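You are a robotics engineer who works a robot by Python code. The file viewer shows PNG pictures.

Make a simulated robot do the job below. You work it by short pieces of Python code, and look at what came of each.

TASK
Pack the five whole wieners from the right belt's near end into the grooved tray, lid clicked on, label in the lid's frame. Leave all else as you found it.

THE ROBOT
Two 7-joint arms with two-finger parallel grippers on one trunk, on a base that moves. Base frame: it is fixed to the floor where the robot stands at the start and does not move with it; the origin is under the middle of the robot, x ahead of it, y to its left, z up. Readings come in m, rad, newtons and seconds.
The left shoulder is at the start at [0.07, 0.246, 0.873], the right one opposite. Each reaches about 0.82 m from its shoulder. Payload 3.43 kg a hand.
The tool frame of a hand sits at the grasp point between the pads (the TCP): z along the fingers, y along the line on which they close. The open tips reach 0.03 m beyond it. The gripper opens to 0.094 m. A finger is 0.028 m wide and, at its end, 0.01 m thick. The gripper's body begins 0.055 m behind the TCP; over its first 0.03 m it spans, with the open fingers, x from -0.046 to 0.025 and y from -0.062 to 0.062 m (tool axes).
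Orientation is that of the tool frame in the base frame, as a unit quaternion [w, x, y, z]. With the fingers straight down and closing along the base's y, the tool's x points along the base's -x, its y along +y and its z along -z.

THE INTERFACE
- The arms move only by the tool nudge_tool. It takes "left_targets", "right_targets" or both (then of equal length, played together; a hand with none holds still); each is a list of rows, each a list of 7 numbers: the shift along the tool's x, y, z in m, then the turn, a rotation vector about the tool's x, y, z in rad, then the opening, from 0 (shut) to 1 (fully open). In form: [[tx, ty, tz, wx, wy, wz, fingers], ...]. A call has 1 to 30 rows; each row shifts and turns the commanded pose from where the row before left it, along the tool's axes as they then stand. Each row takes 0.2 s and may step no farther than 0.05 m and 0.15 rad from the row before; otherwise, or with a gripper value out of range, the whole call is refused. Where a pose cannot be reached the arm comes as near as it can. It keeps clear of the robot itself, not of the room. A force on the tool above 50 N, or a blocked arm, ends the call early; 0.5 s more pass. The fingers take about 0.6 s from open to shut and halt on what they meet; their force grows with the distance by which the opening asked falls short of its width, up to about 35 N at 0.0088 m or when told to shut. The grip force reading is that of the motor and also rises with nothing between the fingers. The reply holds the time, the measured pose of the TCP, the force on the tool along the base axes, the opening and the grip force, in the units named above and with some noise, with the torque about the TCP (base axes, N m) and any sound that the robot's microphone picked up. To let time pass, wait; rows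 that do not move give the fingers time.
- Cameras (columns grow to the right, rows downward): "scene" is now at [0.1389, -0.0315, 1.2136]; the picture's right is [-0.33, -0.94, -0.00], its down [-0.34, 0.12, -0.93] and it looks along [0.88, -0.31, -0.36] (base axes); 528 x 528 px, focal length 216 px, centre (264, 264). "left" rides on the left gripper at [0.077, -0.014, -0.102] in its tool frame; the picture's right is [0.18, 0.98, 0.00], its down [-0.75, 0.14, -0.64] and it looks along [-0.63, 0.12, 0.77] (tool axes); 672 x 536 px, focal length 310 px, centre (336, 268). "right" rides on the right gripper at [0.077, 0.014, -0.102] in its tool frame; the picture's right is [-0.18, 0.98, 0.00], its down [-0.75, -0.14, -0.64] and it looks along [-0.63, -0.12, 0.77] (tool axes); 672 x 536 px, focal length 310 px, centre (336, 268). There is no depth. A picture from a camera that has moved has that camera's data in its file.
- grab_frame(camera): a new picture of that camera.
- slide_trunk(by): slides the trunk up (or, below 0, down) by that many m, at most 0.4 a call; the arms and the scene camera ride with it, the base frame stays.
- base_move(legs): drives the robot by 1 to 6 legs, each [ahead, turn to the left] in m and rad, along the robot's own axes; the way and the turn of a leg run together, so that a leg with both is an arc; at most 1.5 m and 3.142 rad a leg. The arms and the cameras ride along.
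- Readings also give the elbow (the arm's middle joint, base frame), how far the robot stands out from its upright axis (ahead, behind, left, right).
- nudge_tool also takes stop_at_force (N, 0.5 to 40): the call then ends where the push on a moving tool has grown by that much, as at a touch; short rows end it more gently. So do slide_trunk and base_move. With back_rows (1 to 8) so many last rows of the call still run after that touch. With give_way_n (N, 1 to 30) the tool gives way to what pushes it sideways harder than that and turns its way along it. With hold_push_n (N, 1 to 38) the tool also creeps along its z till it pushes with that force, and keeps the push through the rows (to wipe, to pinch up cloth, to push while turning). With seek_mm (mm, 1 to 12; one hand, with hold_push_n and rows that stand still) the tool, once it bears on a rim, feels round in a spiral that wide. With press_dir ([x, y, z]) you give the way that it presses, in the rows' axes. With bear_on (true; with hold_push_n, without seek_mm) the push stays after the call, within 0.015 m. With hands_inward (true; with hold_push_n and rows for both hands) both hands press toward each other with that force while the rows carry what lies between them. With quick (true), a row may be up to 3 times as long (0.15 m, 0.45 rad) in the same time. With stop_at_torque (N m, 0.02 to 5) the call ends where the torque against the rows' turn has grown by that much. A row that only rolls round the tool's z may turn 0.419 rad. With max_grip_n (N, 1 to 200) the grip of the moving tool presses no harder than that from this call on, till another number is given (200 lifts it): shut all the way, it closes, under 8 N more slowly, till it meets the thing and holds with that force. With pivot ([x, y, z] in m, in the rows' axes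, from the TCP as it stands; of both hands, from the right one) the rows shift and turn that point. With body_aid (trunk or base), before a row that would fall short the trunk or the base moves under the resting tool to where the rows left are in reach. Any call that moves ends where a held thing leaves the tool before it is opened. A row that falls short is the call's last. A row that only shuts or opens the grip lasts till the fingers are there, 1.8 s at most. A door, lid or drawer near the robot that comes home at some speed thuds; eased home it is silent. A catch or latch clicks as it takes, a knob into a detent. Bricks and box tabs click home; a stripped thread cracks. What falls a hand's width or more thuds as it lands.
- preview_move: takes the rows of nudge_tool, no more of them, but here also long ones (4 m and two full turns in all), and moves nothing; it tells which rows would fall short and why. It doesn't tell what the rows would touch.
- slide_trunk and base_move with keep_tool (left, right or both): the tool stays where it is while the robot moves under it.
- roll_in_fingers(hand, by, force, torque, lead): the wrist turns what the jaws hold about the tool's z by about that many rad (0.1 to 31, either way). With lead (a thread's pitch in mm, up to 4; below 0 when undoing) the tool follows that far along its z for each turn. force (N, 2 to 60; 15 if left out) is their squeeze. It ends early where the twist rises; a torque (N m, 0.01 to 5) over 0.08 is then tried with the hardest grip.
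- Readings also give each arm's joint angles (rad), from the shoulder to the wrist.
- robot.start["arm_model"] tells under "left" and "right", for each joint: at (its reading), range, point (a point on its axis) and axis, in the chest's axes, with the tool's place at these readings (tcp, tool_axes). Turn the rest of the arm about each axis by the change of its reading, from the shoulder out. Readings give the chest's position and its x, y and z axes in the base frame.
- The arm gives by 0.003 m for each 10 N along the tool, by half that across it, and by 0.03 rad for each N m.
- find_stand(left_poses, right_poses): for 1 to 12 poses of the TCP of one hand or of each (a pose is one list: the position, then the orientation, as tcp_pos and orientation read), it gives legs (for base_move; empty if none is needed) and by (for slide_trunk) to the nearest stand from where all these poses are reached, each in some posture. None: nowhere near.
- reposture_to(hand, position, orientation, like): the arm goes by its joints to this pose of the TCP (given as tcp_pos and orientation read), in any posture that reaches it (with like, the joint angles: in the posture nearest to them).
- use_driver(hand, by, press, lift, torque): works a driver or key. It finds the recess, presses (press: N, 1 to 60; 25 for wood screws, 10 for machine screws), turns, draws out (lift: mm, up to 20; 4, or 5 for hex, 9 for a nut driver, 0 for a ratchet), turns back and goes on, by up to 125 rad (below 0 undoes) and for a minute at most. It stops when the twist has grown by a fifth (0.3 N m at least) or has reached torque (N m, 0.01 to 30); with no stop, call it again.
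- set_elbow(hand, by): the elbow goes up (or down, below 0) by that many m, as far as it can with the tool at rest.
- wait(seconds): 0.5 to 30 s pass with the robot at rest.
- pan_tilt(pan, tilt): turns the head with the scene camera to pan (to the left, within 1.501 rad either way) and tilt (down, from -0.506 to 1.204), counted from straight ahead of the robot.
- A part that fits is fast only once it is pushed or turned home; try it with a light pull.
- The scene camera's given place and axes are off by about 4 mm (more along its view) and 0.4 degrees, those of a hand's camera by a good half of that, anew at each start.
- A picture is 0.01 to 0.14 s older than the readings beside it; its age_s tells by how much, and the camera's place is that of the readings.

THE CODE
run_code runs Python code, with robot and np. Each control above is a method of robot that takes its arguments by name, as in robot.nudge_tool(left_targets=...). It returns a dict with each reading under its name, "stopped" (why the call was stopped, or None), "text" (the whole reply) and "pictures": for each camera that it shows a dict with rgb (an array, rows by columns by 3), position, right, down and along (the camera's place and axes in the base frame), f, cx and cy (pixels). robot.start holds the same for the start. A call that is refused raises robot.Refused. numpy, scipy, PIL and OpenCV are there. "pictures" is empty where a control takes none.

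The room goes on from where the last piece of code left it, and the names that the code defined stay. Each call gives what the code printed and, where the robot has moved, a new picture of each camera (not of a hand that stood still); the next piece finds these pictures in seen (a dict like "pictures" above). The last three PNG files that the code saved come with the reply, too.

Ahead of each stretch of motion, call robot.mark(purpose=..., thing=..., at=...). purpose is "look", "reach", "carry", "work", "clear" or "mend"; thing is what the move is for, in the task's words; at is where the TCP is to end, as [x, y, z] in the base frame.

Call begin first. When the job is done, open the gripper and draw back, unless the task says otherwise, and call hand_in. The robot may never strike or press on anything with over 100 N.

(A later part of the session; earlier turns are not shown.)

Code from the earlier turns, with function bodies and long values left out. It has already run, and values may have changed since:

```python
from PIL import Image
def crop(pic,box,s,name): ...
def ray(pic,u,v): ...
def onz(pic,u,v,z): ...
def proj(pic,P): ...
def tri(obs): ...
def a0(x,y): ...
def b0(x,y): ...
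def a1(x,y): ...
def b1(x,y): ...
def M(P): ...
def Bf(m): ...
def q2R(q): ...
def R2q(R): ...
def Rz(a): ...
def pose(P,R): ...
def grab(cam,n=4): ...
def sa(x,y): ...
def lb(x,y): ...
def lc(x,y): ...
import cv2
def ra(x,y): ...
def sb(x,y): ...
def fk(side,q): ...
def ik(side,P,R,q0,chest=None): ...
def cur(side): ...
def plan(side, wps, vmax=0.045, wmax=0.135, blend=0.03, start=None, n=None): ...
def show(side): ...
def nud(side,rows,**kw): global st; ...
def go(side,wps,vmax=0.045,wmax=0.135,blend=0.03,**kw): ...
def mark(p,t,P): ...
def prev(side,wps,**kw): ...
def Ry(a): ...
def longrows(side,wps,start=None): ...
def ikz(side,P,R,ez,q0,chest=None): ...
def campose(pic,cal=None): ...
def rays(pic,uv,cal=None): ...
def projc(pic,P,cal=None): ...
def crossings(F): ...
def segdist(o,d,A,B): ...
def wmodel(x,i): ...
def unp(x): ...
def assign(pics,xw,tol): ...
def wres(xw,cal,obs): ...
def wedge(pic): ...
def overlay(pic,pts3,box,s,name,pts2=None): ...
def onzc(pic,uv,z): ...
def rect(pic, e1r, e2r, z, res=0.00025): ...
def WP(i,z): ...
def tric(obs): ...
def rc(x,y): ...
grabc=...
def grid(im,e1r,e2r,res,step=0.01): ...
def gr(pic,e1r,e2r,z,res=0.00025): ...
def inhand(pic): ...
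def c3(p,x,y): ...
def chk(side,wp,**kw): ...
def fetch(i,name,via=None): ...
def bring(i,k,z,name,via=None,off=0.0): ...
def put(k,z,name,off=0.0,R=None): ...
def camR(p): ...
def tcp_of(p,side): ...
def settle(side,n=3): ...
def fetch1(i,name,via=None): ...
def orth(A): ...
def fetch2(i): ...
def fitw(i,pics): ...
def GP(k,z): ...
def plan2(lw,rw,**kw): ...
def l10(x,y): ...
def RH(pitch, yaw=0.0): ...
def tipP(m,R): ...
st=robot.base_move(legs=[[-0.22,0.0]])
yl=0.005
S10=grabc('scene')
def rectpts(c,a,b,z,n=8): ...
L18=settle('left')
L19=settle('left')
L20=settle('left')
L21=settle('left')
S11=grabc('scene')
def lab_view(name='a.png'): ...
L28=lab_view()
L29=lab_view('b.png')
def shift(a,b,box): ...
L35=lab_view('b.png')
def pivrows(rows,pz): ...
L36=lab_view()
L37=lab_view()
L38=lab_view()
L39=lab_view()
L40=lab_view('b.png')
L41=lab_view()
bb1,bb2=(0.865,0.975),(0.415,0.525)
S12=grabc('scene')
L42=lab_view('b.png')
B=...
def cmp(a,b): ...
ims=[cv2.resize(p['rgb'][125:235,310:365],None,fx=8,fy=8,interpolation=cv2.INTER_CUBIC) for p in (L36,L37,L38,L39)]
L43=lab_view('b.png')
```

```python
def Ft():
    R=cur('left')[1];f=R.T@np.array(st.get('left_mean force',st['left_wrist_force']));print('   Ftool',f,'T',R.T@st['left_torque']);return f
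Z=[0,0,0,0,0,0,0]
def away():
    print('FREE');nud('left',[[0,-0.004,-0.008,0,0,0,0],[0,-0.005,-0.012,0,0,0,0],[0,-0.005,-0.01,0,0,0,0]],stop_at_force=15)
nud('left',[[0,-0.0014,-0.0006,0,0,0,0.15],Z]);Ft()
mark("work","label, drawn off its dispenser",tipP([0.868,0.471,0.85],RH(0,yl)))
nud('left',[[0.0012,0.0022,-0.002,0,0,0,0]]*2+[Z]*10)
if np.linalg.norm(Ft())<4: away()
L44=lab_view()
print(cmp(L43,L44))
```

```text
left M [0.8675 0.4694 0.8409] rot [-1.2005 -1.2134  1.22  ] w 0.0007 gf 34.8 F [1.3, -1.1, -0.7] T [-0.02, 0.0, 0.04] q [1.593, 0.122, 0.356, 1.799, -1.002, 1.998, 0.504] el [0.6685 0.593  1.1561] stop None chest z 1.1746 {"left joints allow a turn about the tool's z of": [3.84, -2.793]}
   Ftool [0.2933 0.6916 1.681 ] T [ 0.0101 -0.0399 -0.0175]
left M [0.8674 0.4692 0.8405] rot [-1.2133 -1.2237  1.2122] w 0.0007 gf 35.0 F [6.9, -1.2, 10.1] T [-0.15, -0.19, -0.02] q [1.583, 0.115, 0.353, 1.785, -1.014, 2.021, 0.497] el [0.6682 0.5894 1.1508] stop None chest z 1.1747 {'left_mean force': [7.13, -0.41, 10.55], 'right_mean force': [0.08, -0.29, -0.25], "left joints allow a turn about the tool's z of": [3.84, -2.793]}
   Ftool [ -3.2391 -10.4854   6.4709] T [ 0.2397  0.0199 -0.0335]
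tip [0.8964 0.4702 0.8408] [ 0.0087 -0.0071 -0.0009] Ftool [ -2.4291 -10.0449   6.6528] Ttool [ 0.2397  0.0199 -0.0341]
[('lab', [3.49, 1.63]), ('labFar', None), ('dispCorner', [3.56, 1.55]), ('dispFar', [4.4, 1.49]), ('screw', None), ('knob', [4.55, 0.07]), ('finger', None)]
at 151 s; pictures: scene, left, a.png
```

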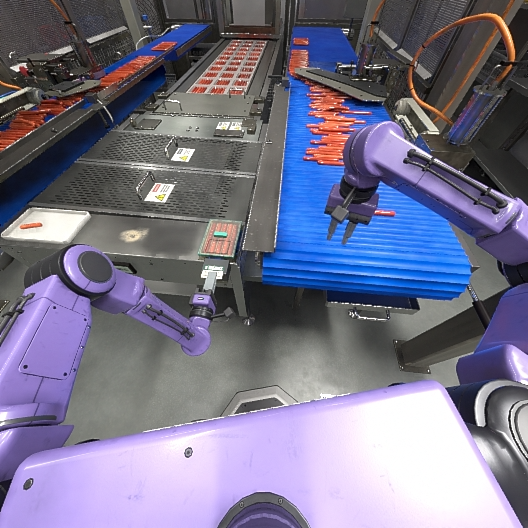

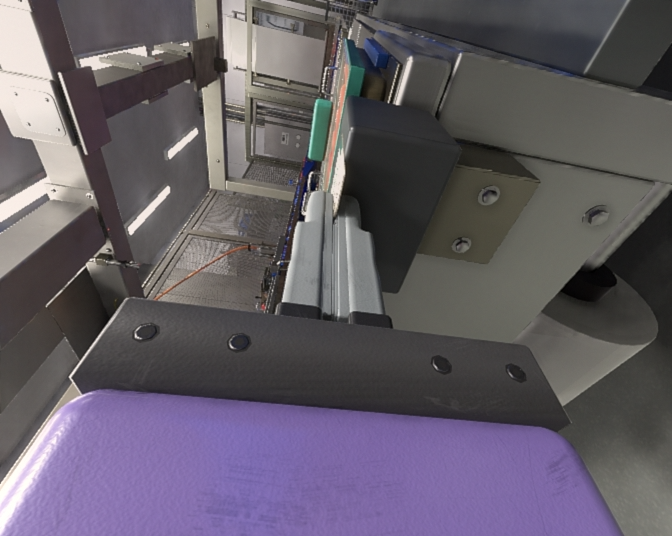

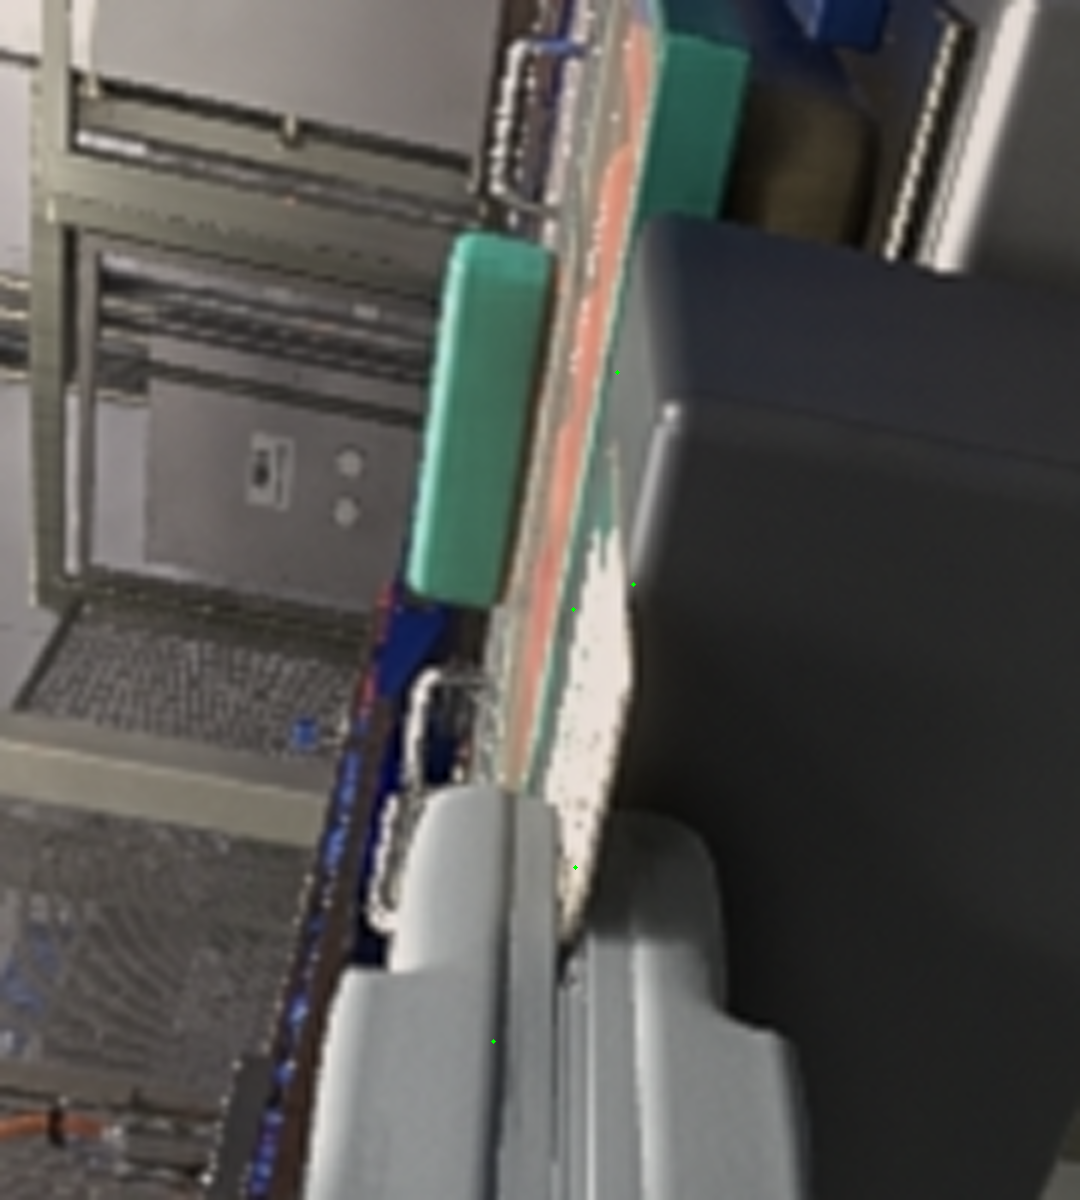

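```python
steps=[[[0.003,-0.004,0,0,0,0,0]]*2+[Z]*2,[[-0.0053,0,0,0,0,0,0]]*3+[Z]*2,[[0.004,0,0,0,0,0.02,0]]*2+[Z]*2]
for s_ in steps:
    nud('left',s_)
    if np.linalg.norm(Ft())<4: away();break
    print(cmp(L44,settle('left',2)))
L45=lab_view()
```

```text
left M [0.8673 0.4691 0.8411] rot [-1.1916 -1.2112  1.2304] w 0.0007 gf 34.5 F [12.4, 7.1, -9.2] T [0.07, 0.19, -0.04] q [1.6, 0.119, 0.361, 1.812, -0.99, 2.004, 0.492] el [0.6689 0.5934 1.1576] stop None chest z 1.1747 {'left_mean force': [13.67, 6.77, -7.43], 'right_mean force': [-0.13, 0.07, 0.0], "left joints allow a turn about the tool's z of": [3.84, -2.793]}
   Ftool [-12.6966   7.2889   8.5775] T [-0.1997  0.0401 -0.0335]
[('lab', [-0.33, -0.73]), ('labFar', None), ('dispCorner', [-0.52, -0.71]), ('dispFar', [-3.04, -1.0]), ('screw', None), ('knob', [-4.4, -1.51]), ('finger', [0.2, -0.02])]
left M [0.8674 0.4694 0.8414] rot [-1.1927 -1.1915  1.2214] w 0.0007 gf 34.7 F [0.1, -19.7, -16.6] T [0.12, 0.34, 0.05] q [1.609, 0.134, 0.351, 1.822, -1.0, 1.981, 0.517] el [0.6668 0.5936 1.1595] stop None chest z 1.1754 {'left_mean force': [-0.33, -18.05, -16.55], 'right_mean force': [-0.12, 0.29, 0.02], "left joints allow a turn about the tool's z of": [3.84, -2.793]}
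   Ftool [15.6324 16.3546  9.3792] T [-0.3533 -0.0488 -0.0729]
[('lab', [-0.43, -1.26]), ('labFar', None), ('dispCorner', [-1.26, -1.03]), ('dispFar', [-4.78, 0.09]), ('screw', None), ('knob', [-6.56, 2.04]), ('finger', [0.39, 0.08])]
left M [0.8674 0.4694 0.8412] rot [-1.1874 -1.207   1.202 ] w 0.0008 gf 35.2 F [7.4, -5.5, -11.2] T [-0.58, 0.64, -0.41] q [1.604, 0.12, 0.349, 1.812, -1.004, 1.997, 0.494] el [0.6698 0.5894 1.1563] stop None chest z 1.1744 {'left_mean force': [7.51, -6.59, -11.77], 'right_mean force': [0.06, 0.06, -0.05], "left joints allow a turn about the tool's z of": [3.84, -2.793]}
   Ftool [ 1.9824 11.6083  9.9839] T [-0.2428  0.425  -0.8213]
[('lab', [-1.21, -0.7]), ('labFar', None), ('dispCorner', [-2.12, -1.31]), ('dispFar', [-4.02, 0.38]), ('screw', None), ('knob', [-4.89, 2.99]), ('finger', [-1.65, 2.07])]
tip [0.8975 0.4702 0.8397] [-0.0126  0.004   0.0147] Ftool [ 1.0859 11.0683  9.3147] Ttool [-0.2454  0.4241 -0.821 ]
at 154 s; pictures: scene, a.png
```

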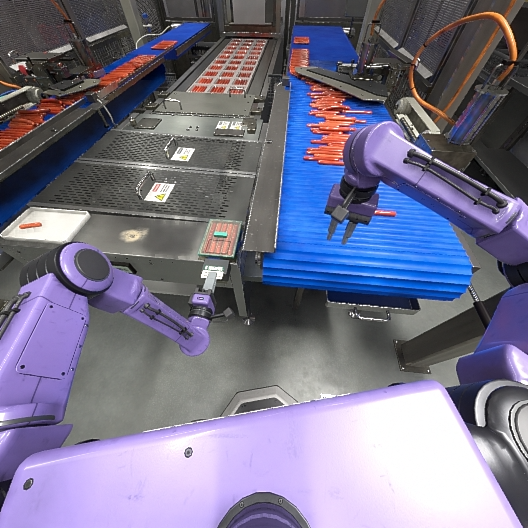

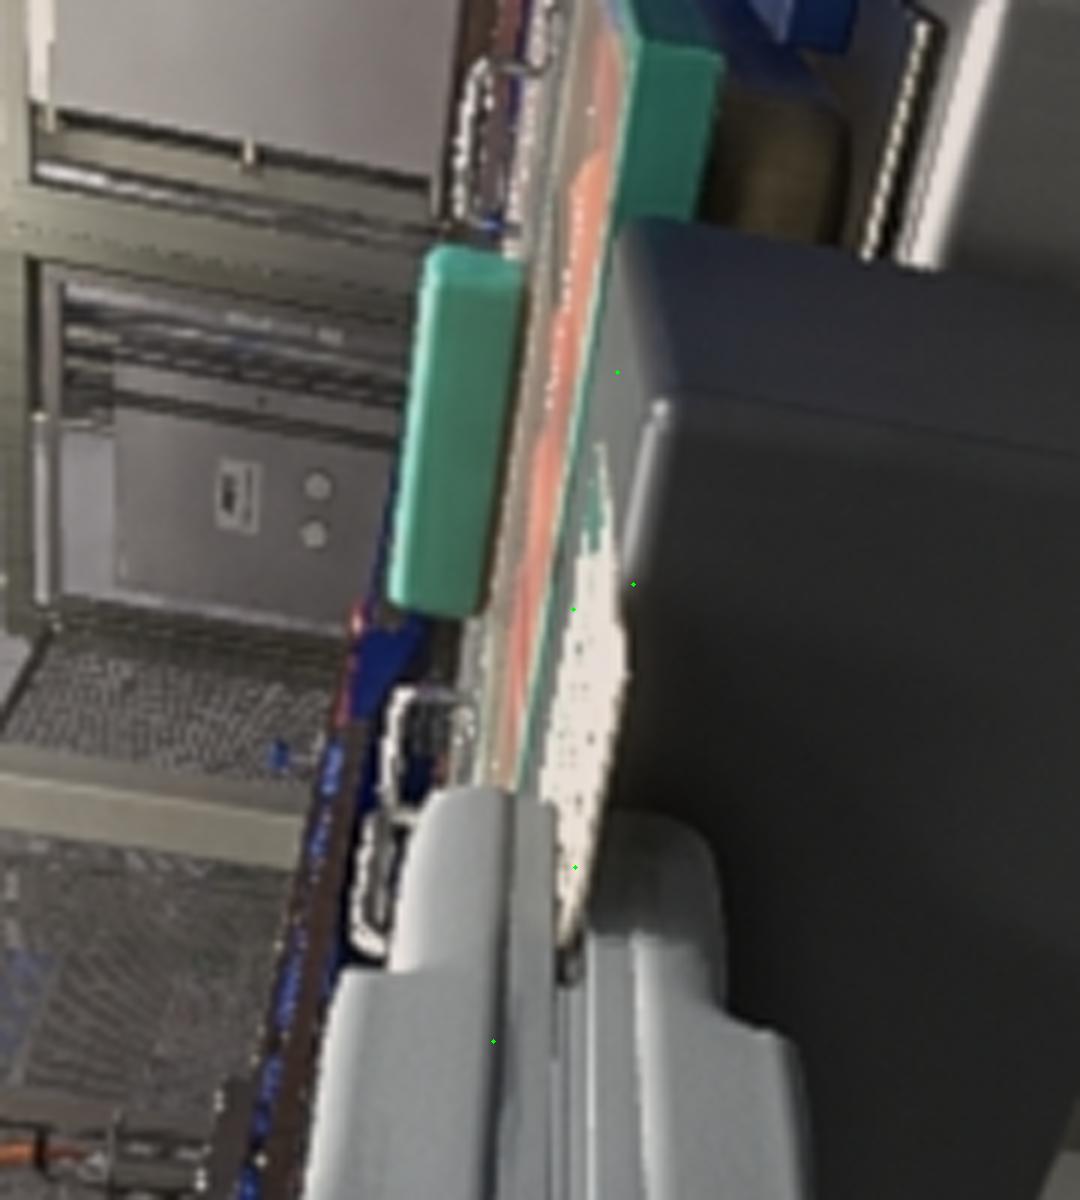

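```python
nud('left',[[0.0003,0,0.002,0,0,-0.02,0]]*2+[Z]*4,max_grip_n=2)
f=Ft();print(cmp(L44,settle('left',2)))
if np.linalg.norm(f)>3:
    g=0.135
    nud('left',[[0,0,0,0,0,0,g],[0,-0.003,0,0,0,0,g],[0,-0.002,0,0,0,0,g]]+[[0,0,0,0,0,0,g]]*3)
    Ft()
L46=lab_view();print(cmp(L44,L46))
```

```text
left M [0.8675 0.4692 0.8414] rot [-1.1897 -1.1961  1.2261] w 0.0007 gf 35.0 F [-1.8, -1.0, -19.4] T [0.16, 0.4, 0.03] q [1.607, 0.127, 0.358, 1.817, -0.986, 1.977, 0.51] el [0.6701 0.5928 1.1581] stop None chest z 1.1751 {'left_mean force': [-1.14, -0.56, -16.67], 'right_mean force': [0.04, 0.16, 0.14], "left joints allow a turn about the tool's z of": [3.84, -2.793]}
   Ftool [ 1.0412 16.6831 -0.3049] T [-0.4258 -0.029  -0.0663]
[('lab', [-0.48, -0.7]), ('labFar', None), ('dispCorner', [-1.25, -0.67]), ('dispFar', [-4.77, -0.31]), ('screw', None), ('knob', [-6.53, 1.04]), ('finger', [0.51, -1.01])]
left M [0.8661 0.4697 0.8475] rot [-1.193  -1.2079  1.2207] w 0.0138 gf 5.2 F [-0.1, 2.6, -9.3] T [0.1, 0.21, 0.03] q [1.62, 0.127, 0.36, 1.831, -0.99, 1.993, 0.499] el [0.6676 0.5917 1.1629] stop None chest z 1.1748 {'left_mean force': [-0.44, 1.56, -8.32], 'right_mean force': [-0.18, 0.16, 0.01], "left joints allow a turn about the tool's z of": [3.84, -2.793]}
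   Ftool [-1.1012  8.3376 -1.059 ] T [-0.2318 -0.0291 -0.0203]
tip [0.8964 0.4701 0.8471] [-0.0146 -0.0045  0.0004] Ftool [-2.1881  9.3204 -1.2657] Ttool [-0.2317 -0.0296 -0.0204]
[('lab', None), ('labFar', [0.95, 6.19]), ('dispCorner', None), ('dispFar', [7.71, 1.56]), ('screw', None), ('knob', [2.94, 1.16]), ('finger', None)]
at 158 s; pictures: scene, left, a.png
```

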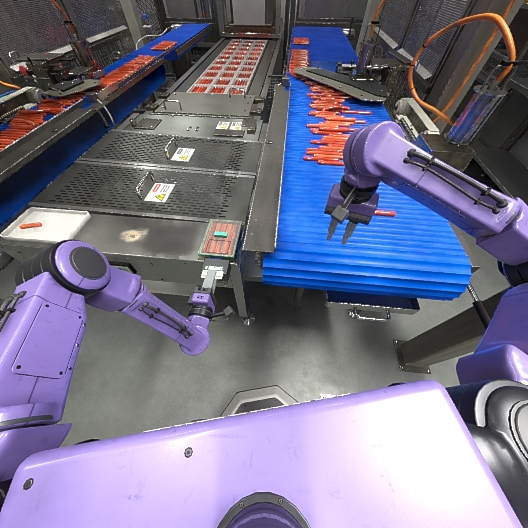

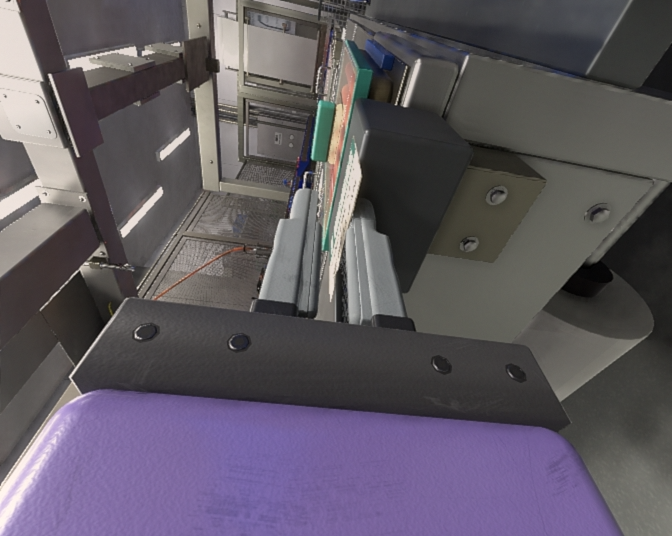

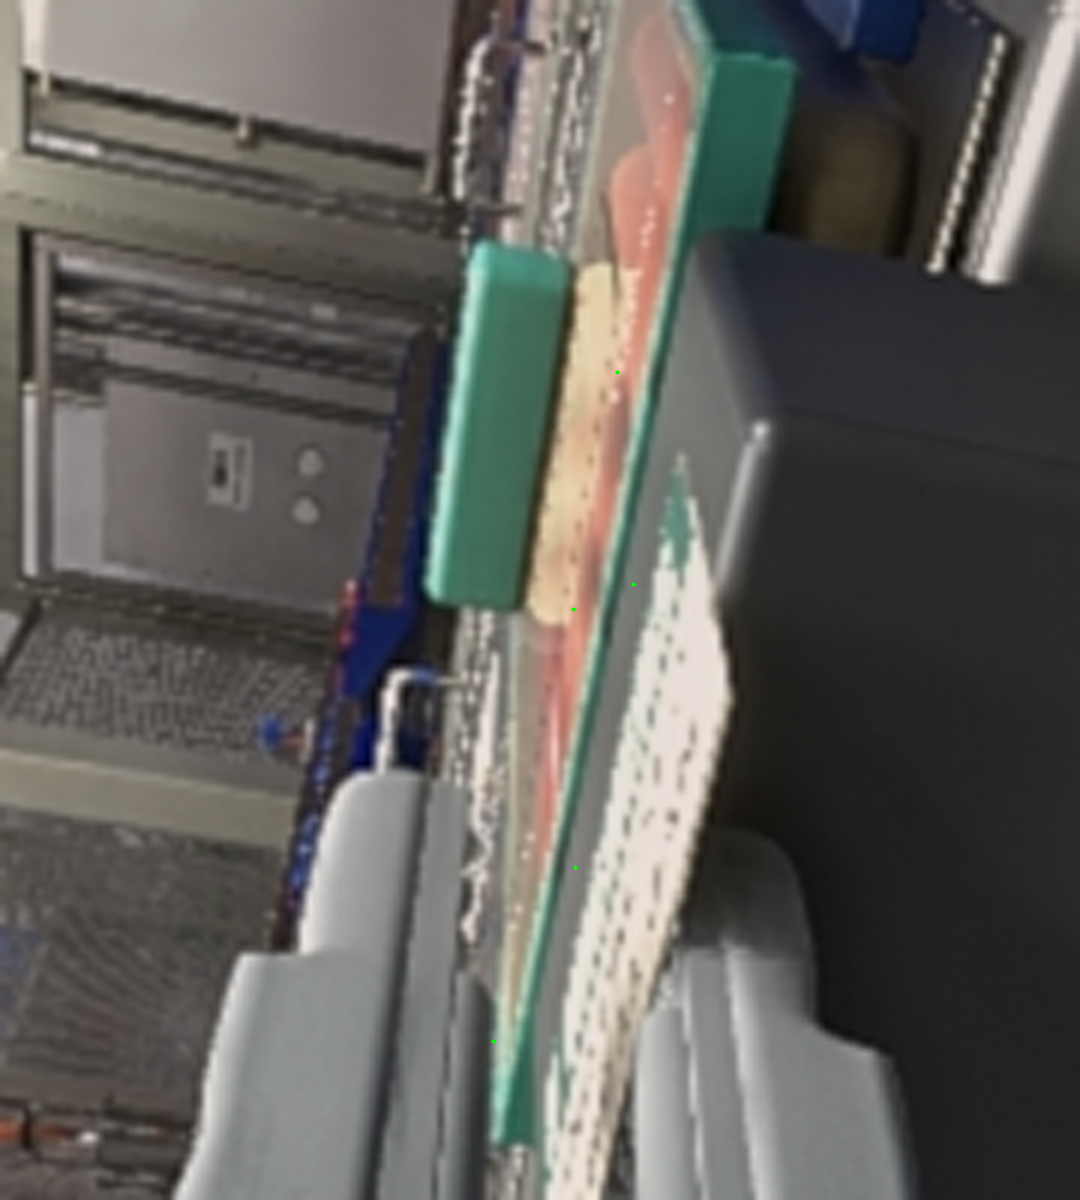

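```python
nud('left',[[0,0.005,0,0,0,0,0.135],[0,0.0035,-0.0005,0,0,0,0.135],Z],max_grip_n=200);Ft()
L47=settle('left',2)
mark("work","label, drawn off its dispenser",tipP([0.872,0.471,0.858],RH(0,yl)))
nud('left',[[0,-0.0018,-0.0024,0,0,0,0]]*11)
Ft();L48=lab_view();print(cmp(L47,L48))
```

```text
left M [0.8656 0.4681 0.8413] rot [-1.1996 -1.2082  1.2208] w 0.0004 gf 33.7 F [1.3, -0.9, -0.7] T [0.0, 0.07, -0.01] q [1.593, 0.12, 0.354, 1.799, -1.002, 2.0, 0.504] el [0.6669 0.5898 1.1544] stop None chest z 1.1746 {"left joints allow a turn about the tool's z of": [3.84, -2.793]}
   Ftool [0.1161 0.686  1.583 ] T [-0.0604  0.0102 -0.0354]
left M [0.8649 0.4688 0.8417] rot [-1.1748 -1.1824  1.2362] w 0.0004 gf 33.2 F [4.3, -1.0, 0.2] T [-0.02, 0.07, -0.12] q [1.616, 0.133, 0.363, 1.829, -0.963, 1.951, 0.518] el [0.6669 0.5918 1.1607] stop stopped in row 8 (left hand): the force on the tool passed its limit at 51 N (the readings are from after the stop); the commanded pose is now the measured one chest z 1.1752 {"left joints allow a turn about the tool's z of": [3.84, -2.793], 'stops so far': '1, the hardest at 51 N', 'stopped in row 8 (left hand)': 'the force on the tool passed its limit at 51 N (the readings are from after the stop); the commanded pose is now the measured one'}
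   Ftool [-1.3197 -0.3833  4.2002] T [-0.0503  0.1221 -0.0475]
tip [0.8969 0.4698 0.8416] [-0.0433 -0.0033 -0.0002] Ftool [-1.3182 -0.3825  4.2007] Ttool [-0.0502  0.1222 -0.0475]
[('lab', [-0.57, -0.92]), ('labFar', None), ('dispCorner', [-1.68, -0.84]), ('dispFar', [-4.33, -1.46]), ('screw', None), ('knob', [1.92, -12.28]), ('finger', [-0.52, -1.42])]
at 162 s; hardest force stop 51 N; pictures: scene, left, a.png
```

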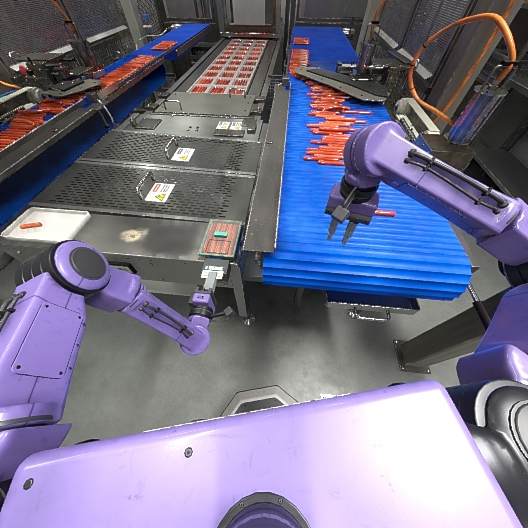

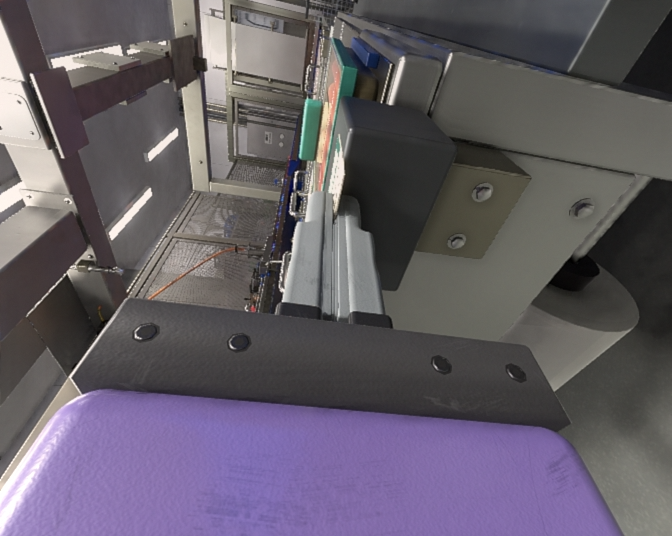

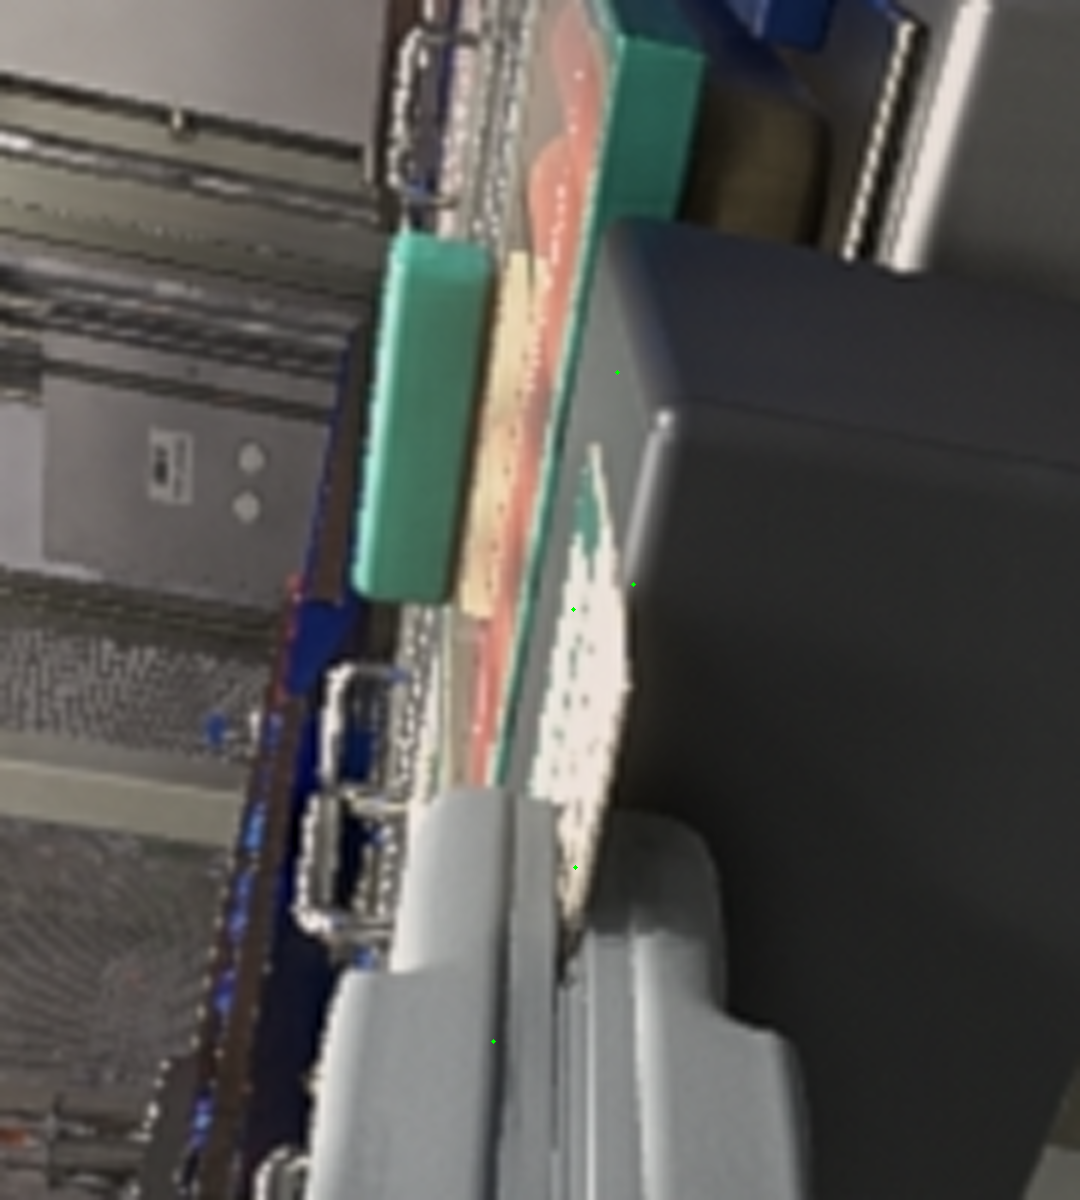

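```python
nud('left',[[0,-0.003,0.0004,0.01,0,0,0]]*4+[Z]*2,pivot=[0,0,0.027]);Ft()
La=settle('left',2)
for k in range(3):
    st=robot.wait(seconds=4)
    f=Ft();Lb=settle('left',2);print(st['t'],cmp(La,Lb))
    if np.linalg.norm(f)<5: away();break
L49=lab_view()
```

```text
left M [0.865  0.4687 0.8418] rot [-1.1722 -1.1845  1.2343] w 0.0004 gf 33.4 F [-2.6, -0.4, -37.9] T [0.42, 0.94, 0.09] q [1.623, 0.129, 0.363, 1.84, -0.965, 1.965, 0.508] el [0.6695 0.5931 1.1618] stop None chest z 1.175 {'left_mean force': [-2.68, 0.89, -36.54], 'right_mean force': [-0.11, 0.42, 0.22], "left joints allow a turn about the tool's z of": [3.84, -2.793], 'stops so far': '1, the hardest at 51 N'}
   Ftool [ 0.656  36.6238 -1.1886] T [-1.0234 -0.0832 -0.118 ]
   Ftool [ 1.8186 38.0978 -1.2244] T [-1.0313 -0.0264 -0.0624]
167.8 [('lab', [-0.24, 0.72]), ('labFar', [-0.06, 2.12]), ('dispCorner', [-0.24, -0.35]), ('dispFar', [-0.1, 0.35]), ('screw', [-0.17, 0.46]), ('knob', [-0.28, 0.99]), ('finger', [-0.13, 0.13])]
   Ftool [ 1.5854 38.9939 -1.5391] T [-1.0876 -0.0879 -0.0314]
171.8 [('lab', [-0.18, 0.69]), ('labFar', [-0.11, 1.36]), ('dispCorner', [-0.04, -0.66]), ('dispFar', [-0.08, 0.53]), ('screw', [0.02, 0.66]), ('knob', [-0.26, 1.26]), ('finger', [-0.1, 0.52])]
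   Ftool [ 1.5625 39.9092 -1.417 ] T [-1.1242  0.0374 -0.1403]
175.8 [('lab', [-0.21, 0.68]), ('labFar', [-0.11, 1.39]), ('dispCorner', [-0.14, -0.93]), ('dispFar', [-0.05, 0.43]), ('screw', [0.29, 0.73]), ('knob', [-0.24, 1.15]), ('finger', [-0.09, 0.37])]
tip [0.8968 0.4697 0.8406] [-0.0439 -0.0026 -0.0006] Ftool [ 1.6179 41.9913 -1.1384] Ttool [-1.1245  0.0355 -0.1388]
at 176 s; pictures: scene, right, a.png
```

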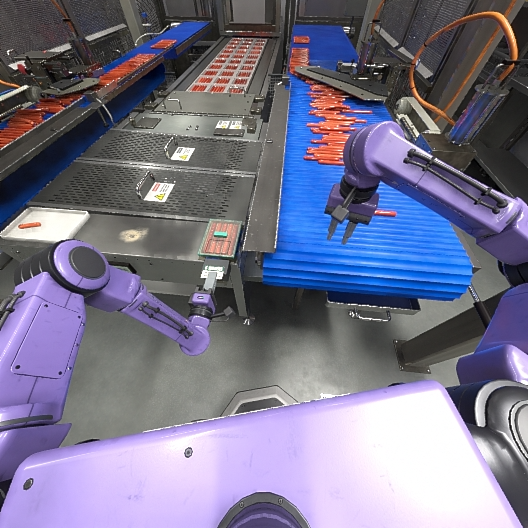

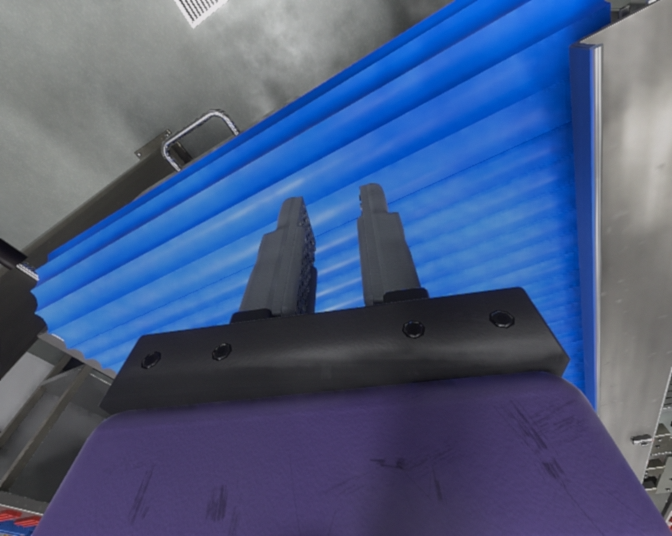

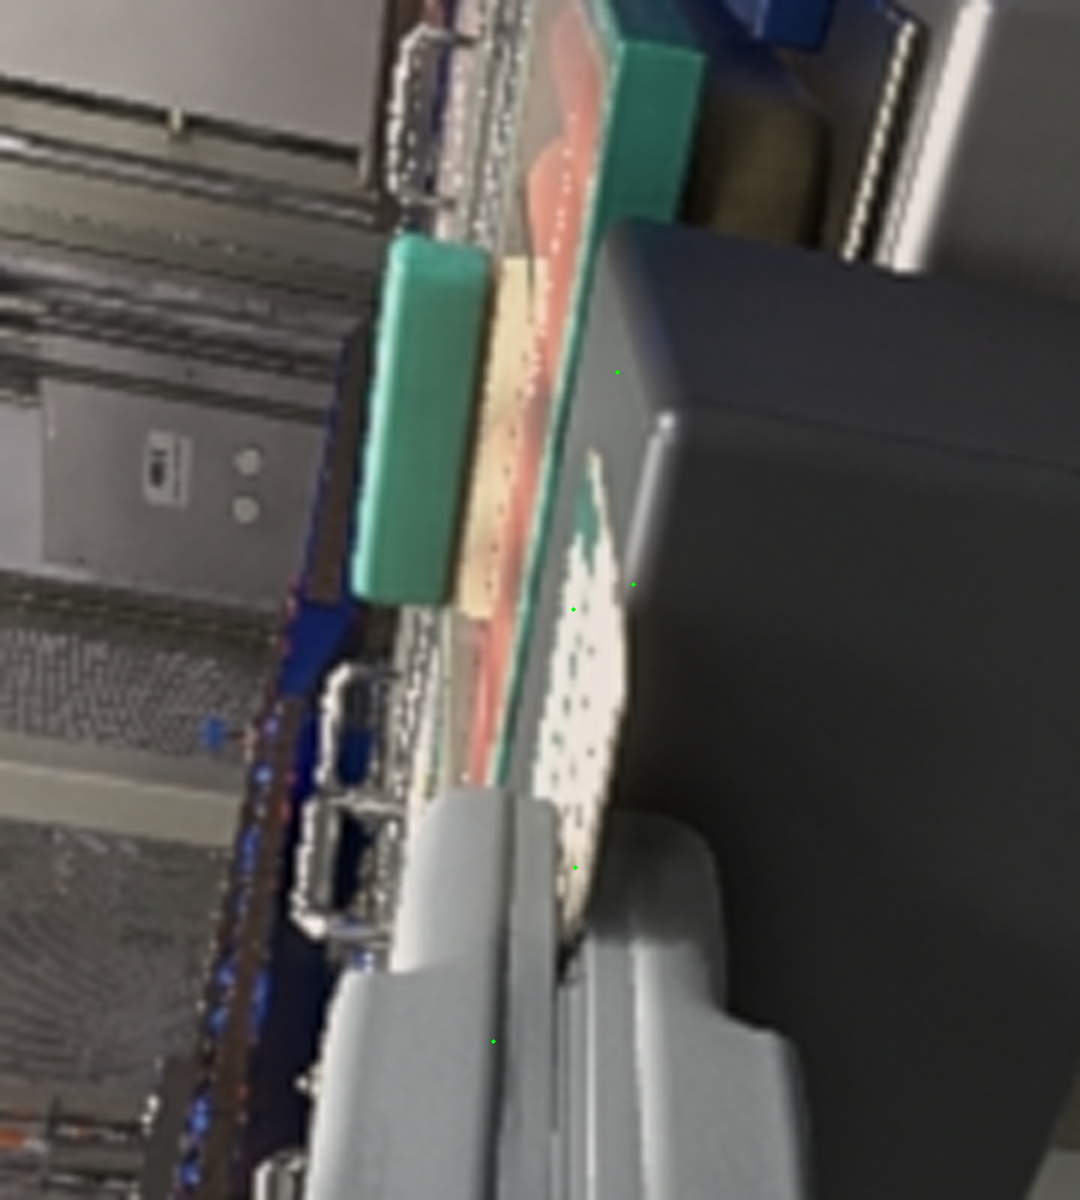

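```python
mark("mend","label, load taken off",tipP([0.897,0.470,0.841],RH(0,yl)))
nud('left',[[0,0.006,0,0,0,0,0]]*2+[Z]);Ft()
ims=[cv2.resize(p['rgb'][115:325,300:365],None,fx=6,fy=6,interpolation=cv2.INTER_CUBIC) for p in (L29,L43,L46)]
Image.fromarray(np.hstack(ims)).save('a.png')
S13=grabc('scene',6)
Image.fromarray(np.hstack([gr(p,bb1,bb2,0.841) for p in (S10,S11,S12,S13)])).save('c.png')
```

```text
left M [0.8669 0.4692 0.8398] rot [-1.2026 -1.2138  1.2151] w 0.0004 gf 34.1 F [-6.1, 6.1, -4.6] T [0.16, 0.29, -0.02] q [1.592, 0.115, 0.353, 1.792, -1.004, 2.002, 0.506] el [0.6697 0.5888 1.1533] stop None chest z 1.1755 {"left joints allow a turn about the tool's z of": [3.84, -2.793], 'stops so far': '1, the hardest at 51 N'}
   Ftool [-2.1549  4.6235 -8.3402] T [-0.3311  0.0205 -0.0092]
at 177 s; pictures: scene, right, a.png, c.png
```

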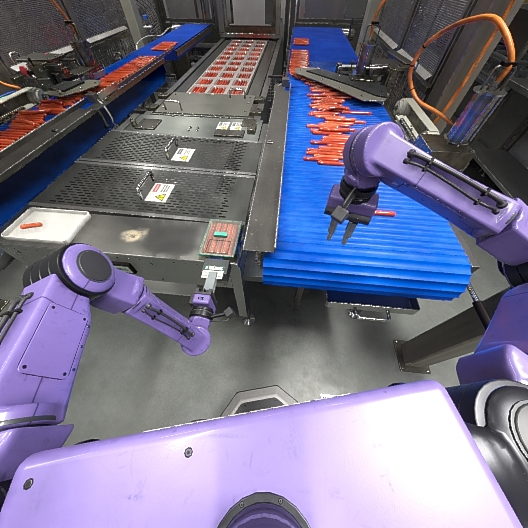

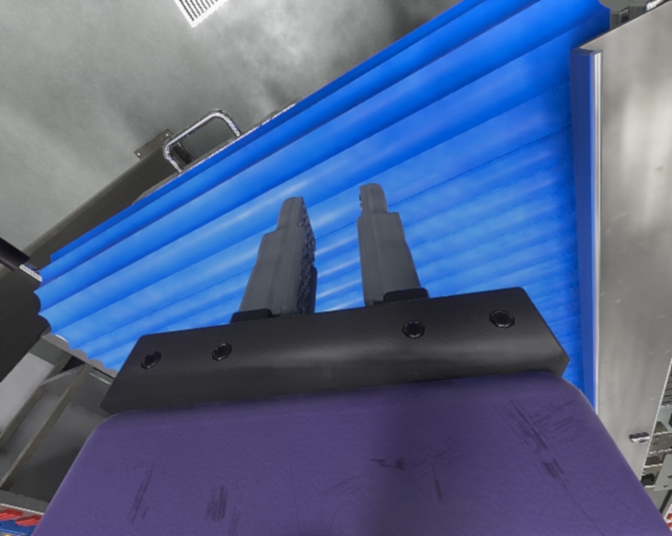

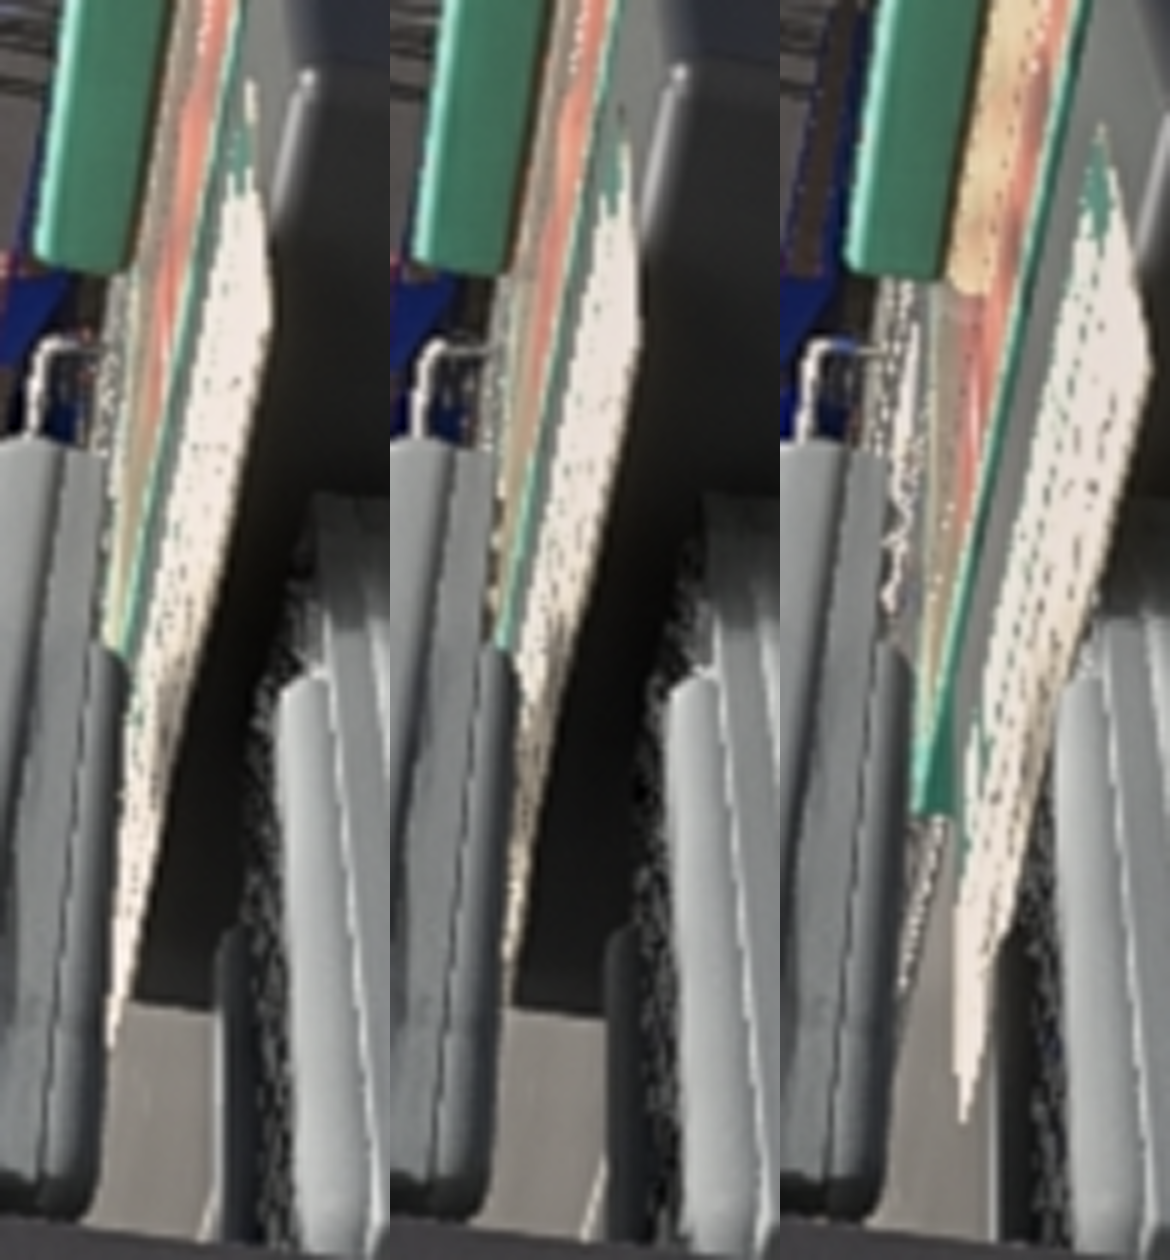

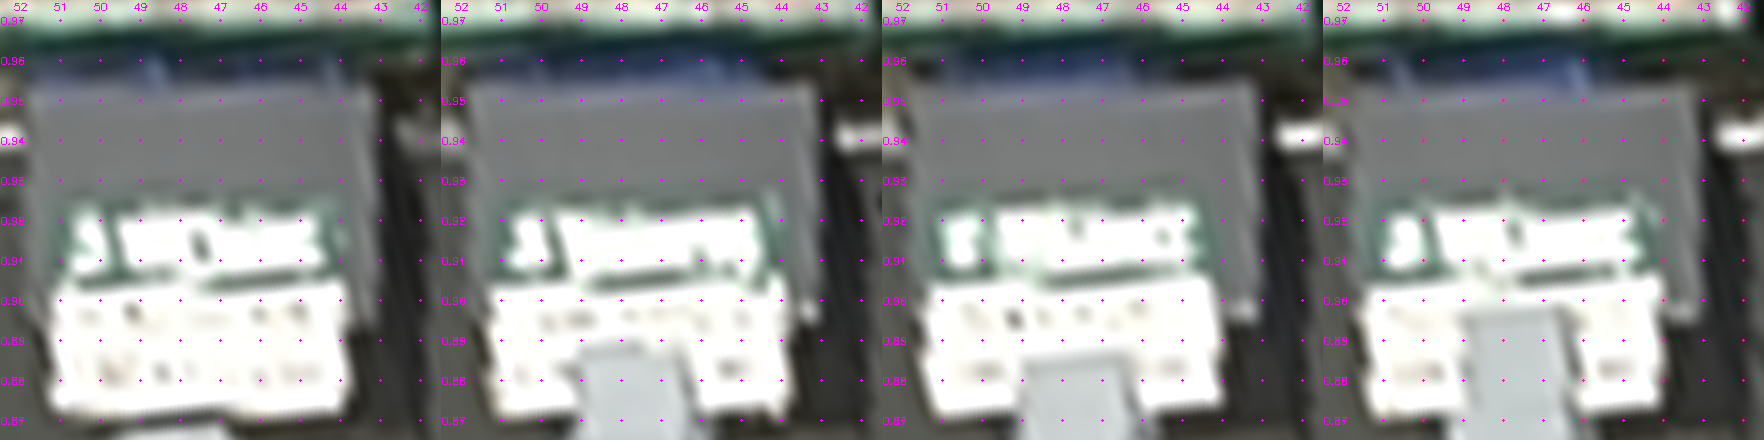

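```python
La=settle('left',2)
mark("work","label, twisted off its dispenser",tipP([0.880,0.457,0.842],RH(0,yl)))
nud('left',[[0.002,-0.0002,-0.003,0,-0.003,0,0]]*6+[Z]*2,pivot=[0,0,0.02]);Ft()
L50=lab_view();print(cmp(La,L50))
```

```text
left M [0.8657 0.4685 0.8403] rot [-1.1895 -1.2512  1.2439] w 0.0004 gf 33.1 F [33.1, 4.1, -6.4] T [0.24, 0.32, 0.33] q [1.585, 0.098, 0.37, 1.805, -0.993, 2.077, 0.447] el [0.6723 0.5849 1.1502] stop None chest z 1.1746 {'left_mean force': [33.13, 4.98, -6.78], 'right_mean force': [0.33, 0.06, 0.12], "left joints allow a turn about the tool's z of": [3.84, -2.793], 'stops so far': '1, the hardest at 51 N'}
   Ftool [-19.962    6.9398  26.8649] T [-0.3951 -0.3298  0.0636]
tip [0.8966 0.4702 0.8406] [ 0.0057 -0.0455 -0.0023] Ftool [-19.1961   6.5067  27.2499] Ttool [-0.3945 -0.3306  0.0632]
[('lab', [0.22, 0.97]), ('labFar', [0.83, 2.48]), ('dispCorner', [1.05, 0.58]), ('dispFar', [2.21, -4.2]), ('screw', [1.93, -0.9]), ('knob', [3.46, -8.92]), ('finger', [0.24, -0.01])]
at 179 s; pictures: scene, right, a.png
```

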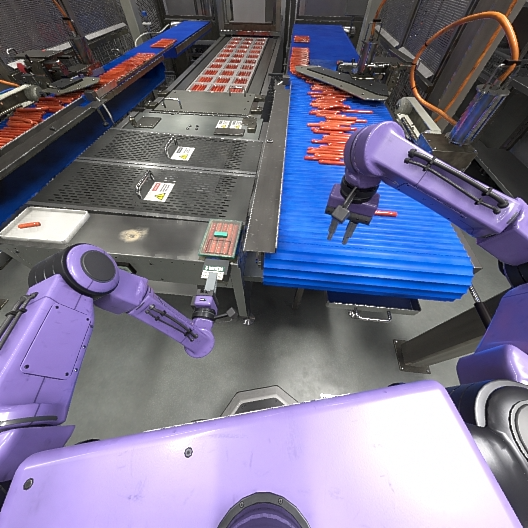

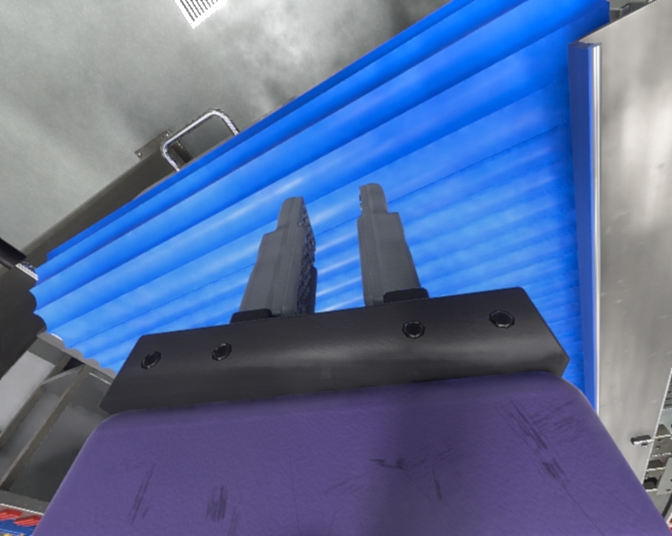

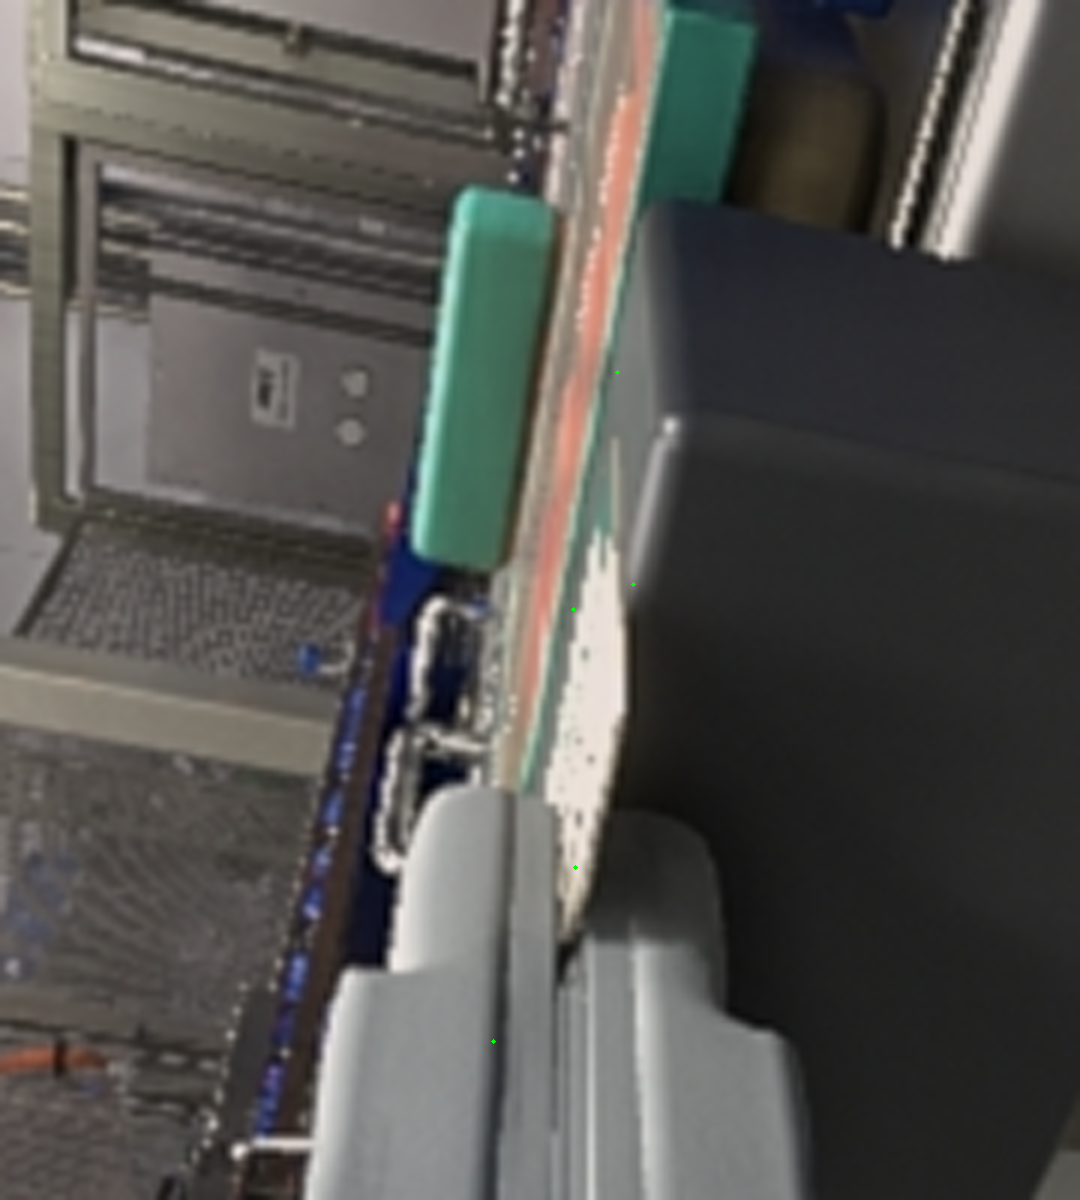

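```python
La=settle('left',2)
rows=[[-0.006,0.0005,-0.001,0,0.04,0,0]]*2+[[0,0,-0.001,0,-0.06,0,0]]*2+[[0,0,-0.001,0,0.06,0,0]]*2+[[0,0,-0.001,0,-0.06,0,0]]+[Z]*2
nud('left',rows,pivot=[0,0,0.021]);f=Ft()
if np.linalg.norm(f)<5: away()
L51=lab_view();print(cmp(La,L51))
```

```text
left M [0.8641 0.4676 0.841 ] rot [-1.2066 -1.2072  1.2108] w 0.0005 gf 33.6 F [32.6, -20.3, -11.3] T [0.3, 0.41, -0.06] q [1.604, 0.112, 0.339, 1.827, -1.03, 2.047, 0.487] el [0.6708 0.5894 1.1553] stop None chest z 1.1758 {'left_mean force': [31.45, -19.67, -11.25], 'right_mean force': [-0.23, 0.19, 0.03], "left joints allow a turn about the tool's z of": [3.84, -2.793], 'stops so far': '1, the hardest at 51 N'}
   Ftool [ 0.7146 11.1327 37.1231] T [-0.5059  0.0599  0.0469]
tip [0.8949 0.4685 0.8399] [-0.0034  0.0045 -0.0008] Ftool [ 0.663  11.1684 38.4365] Ttool [-0.5059  0.0595  0.047 ]
[('lab', [-0.3, -2.37]), ('labFar', [-1.16, -1.07]), ('dispCorner', [-1.61, -1.2]), ('dispFar', [-2.55, 4.3]), ('screw', [-3.98, -0.58]), ('knob', [-5.45, 21.33]), ('finger', [-0.29, 0.11])]
at 181 s; pictures: scene, right, a.png
```

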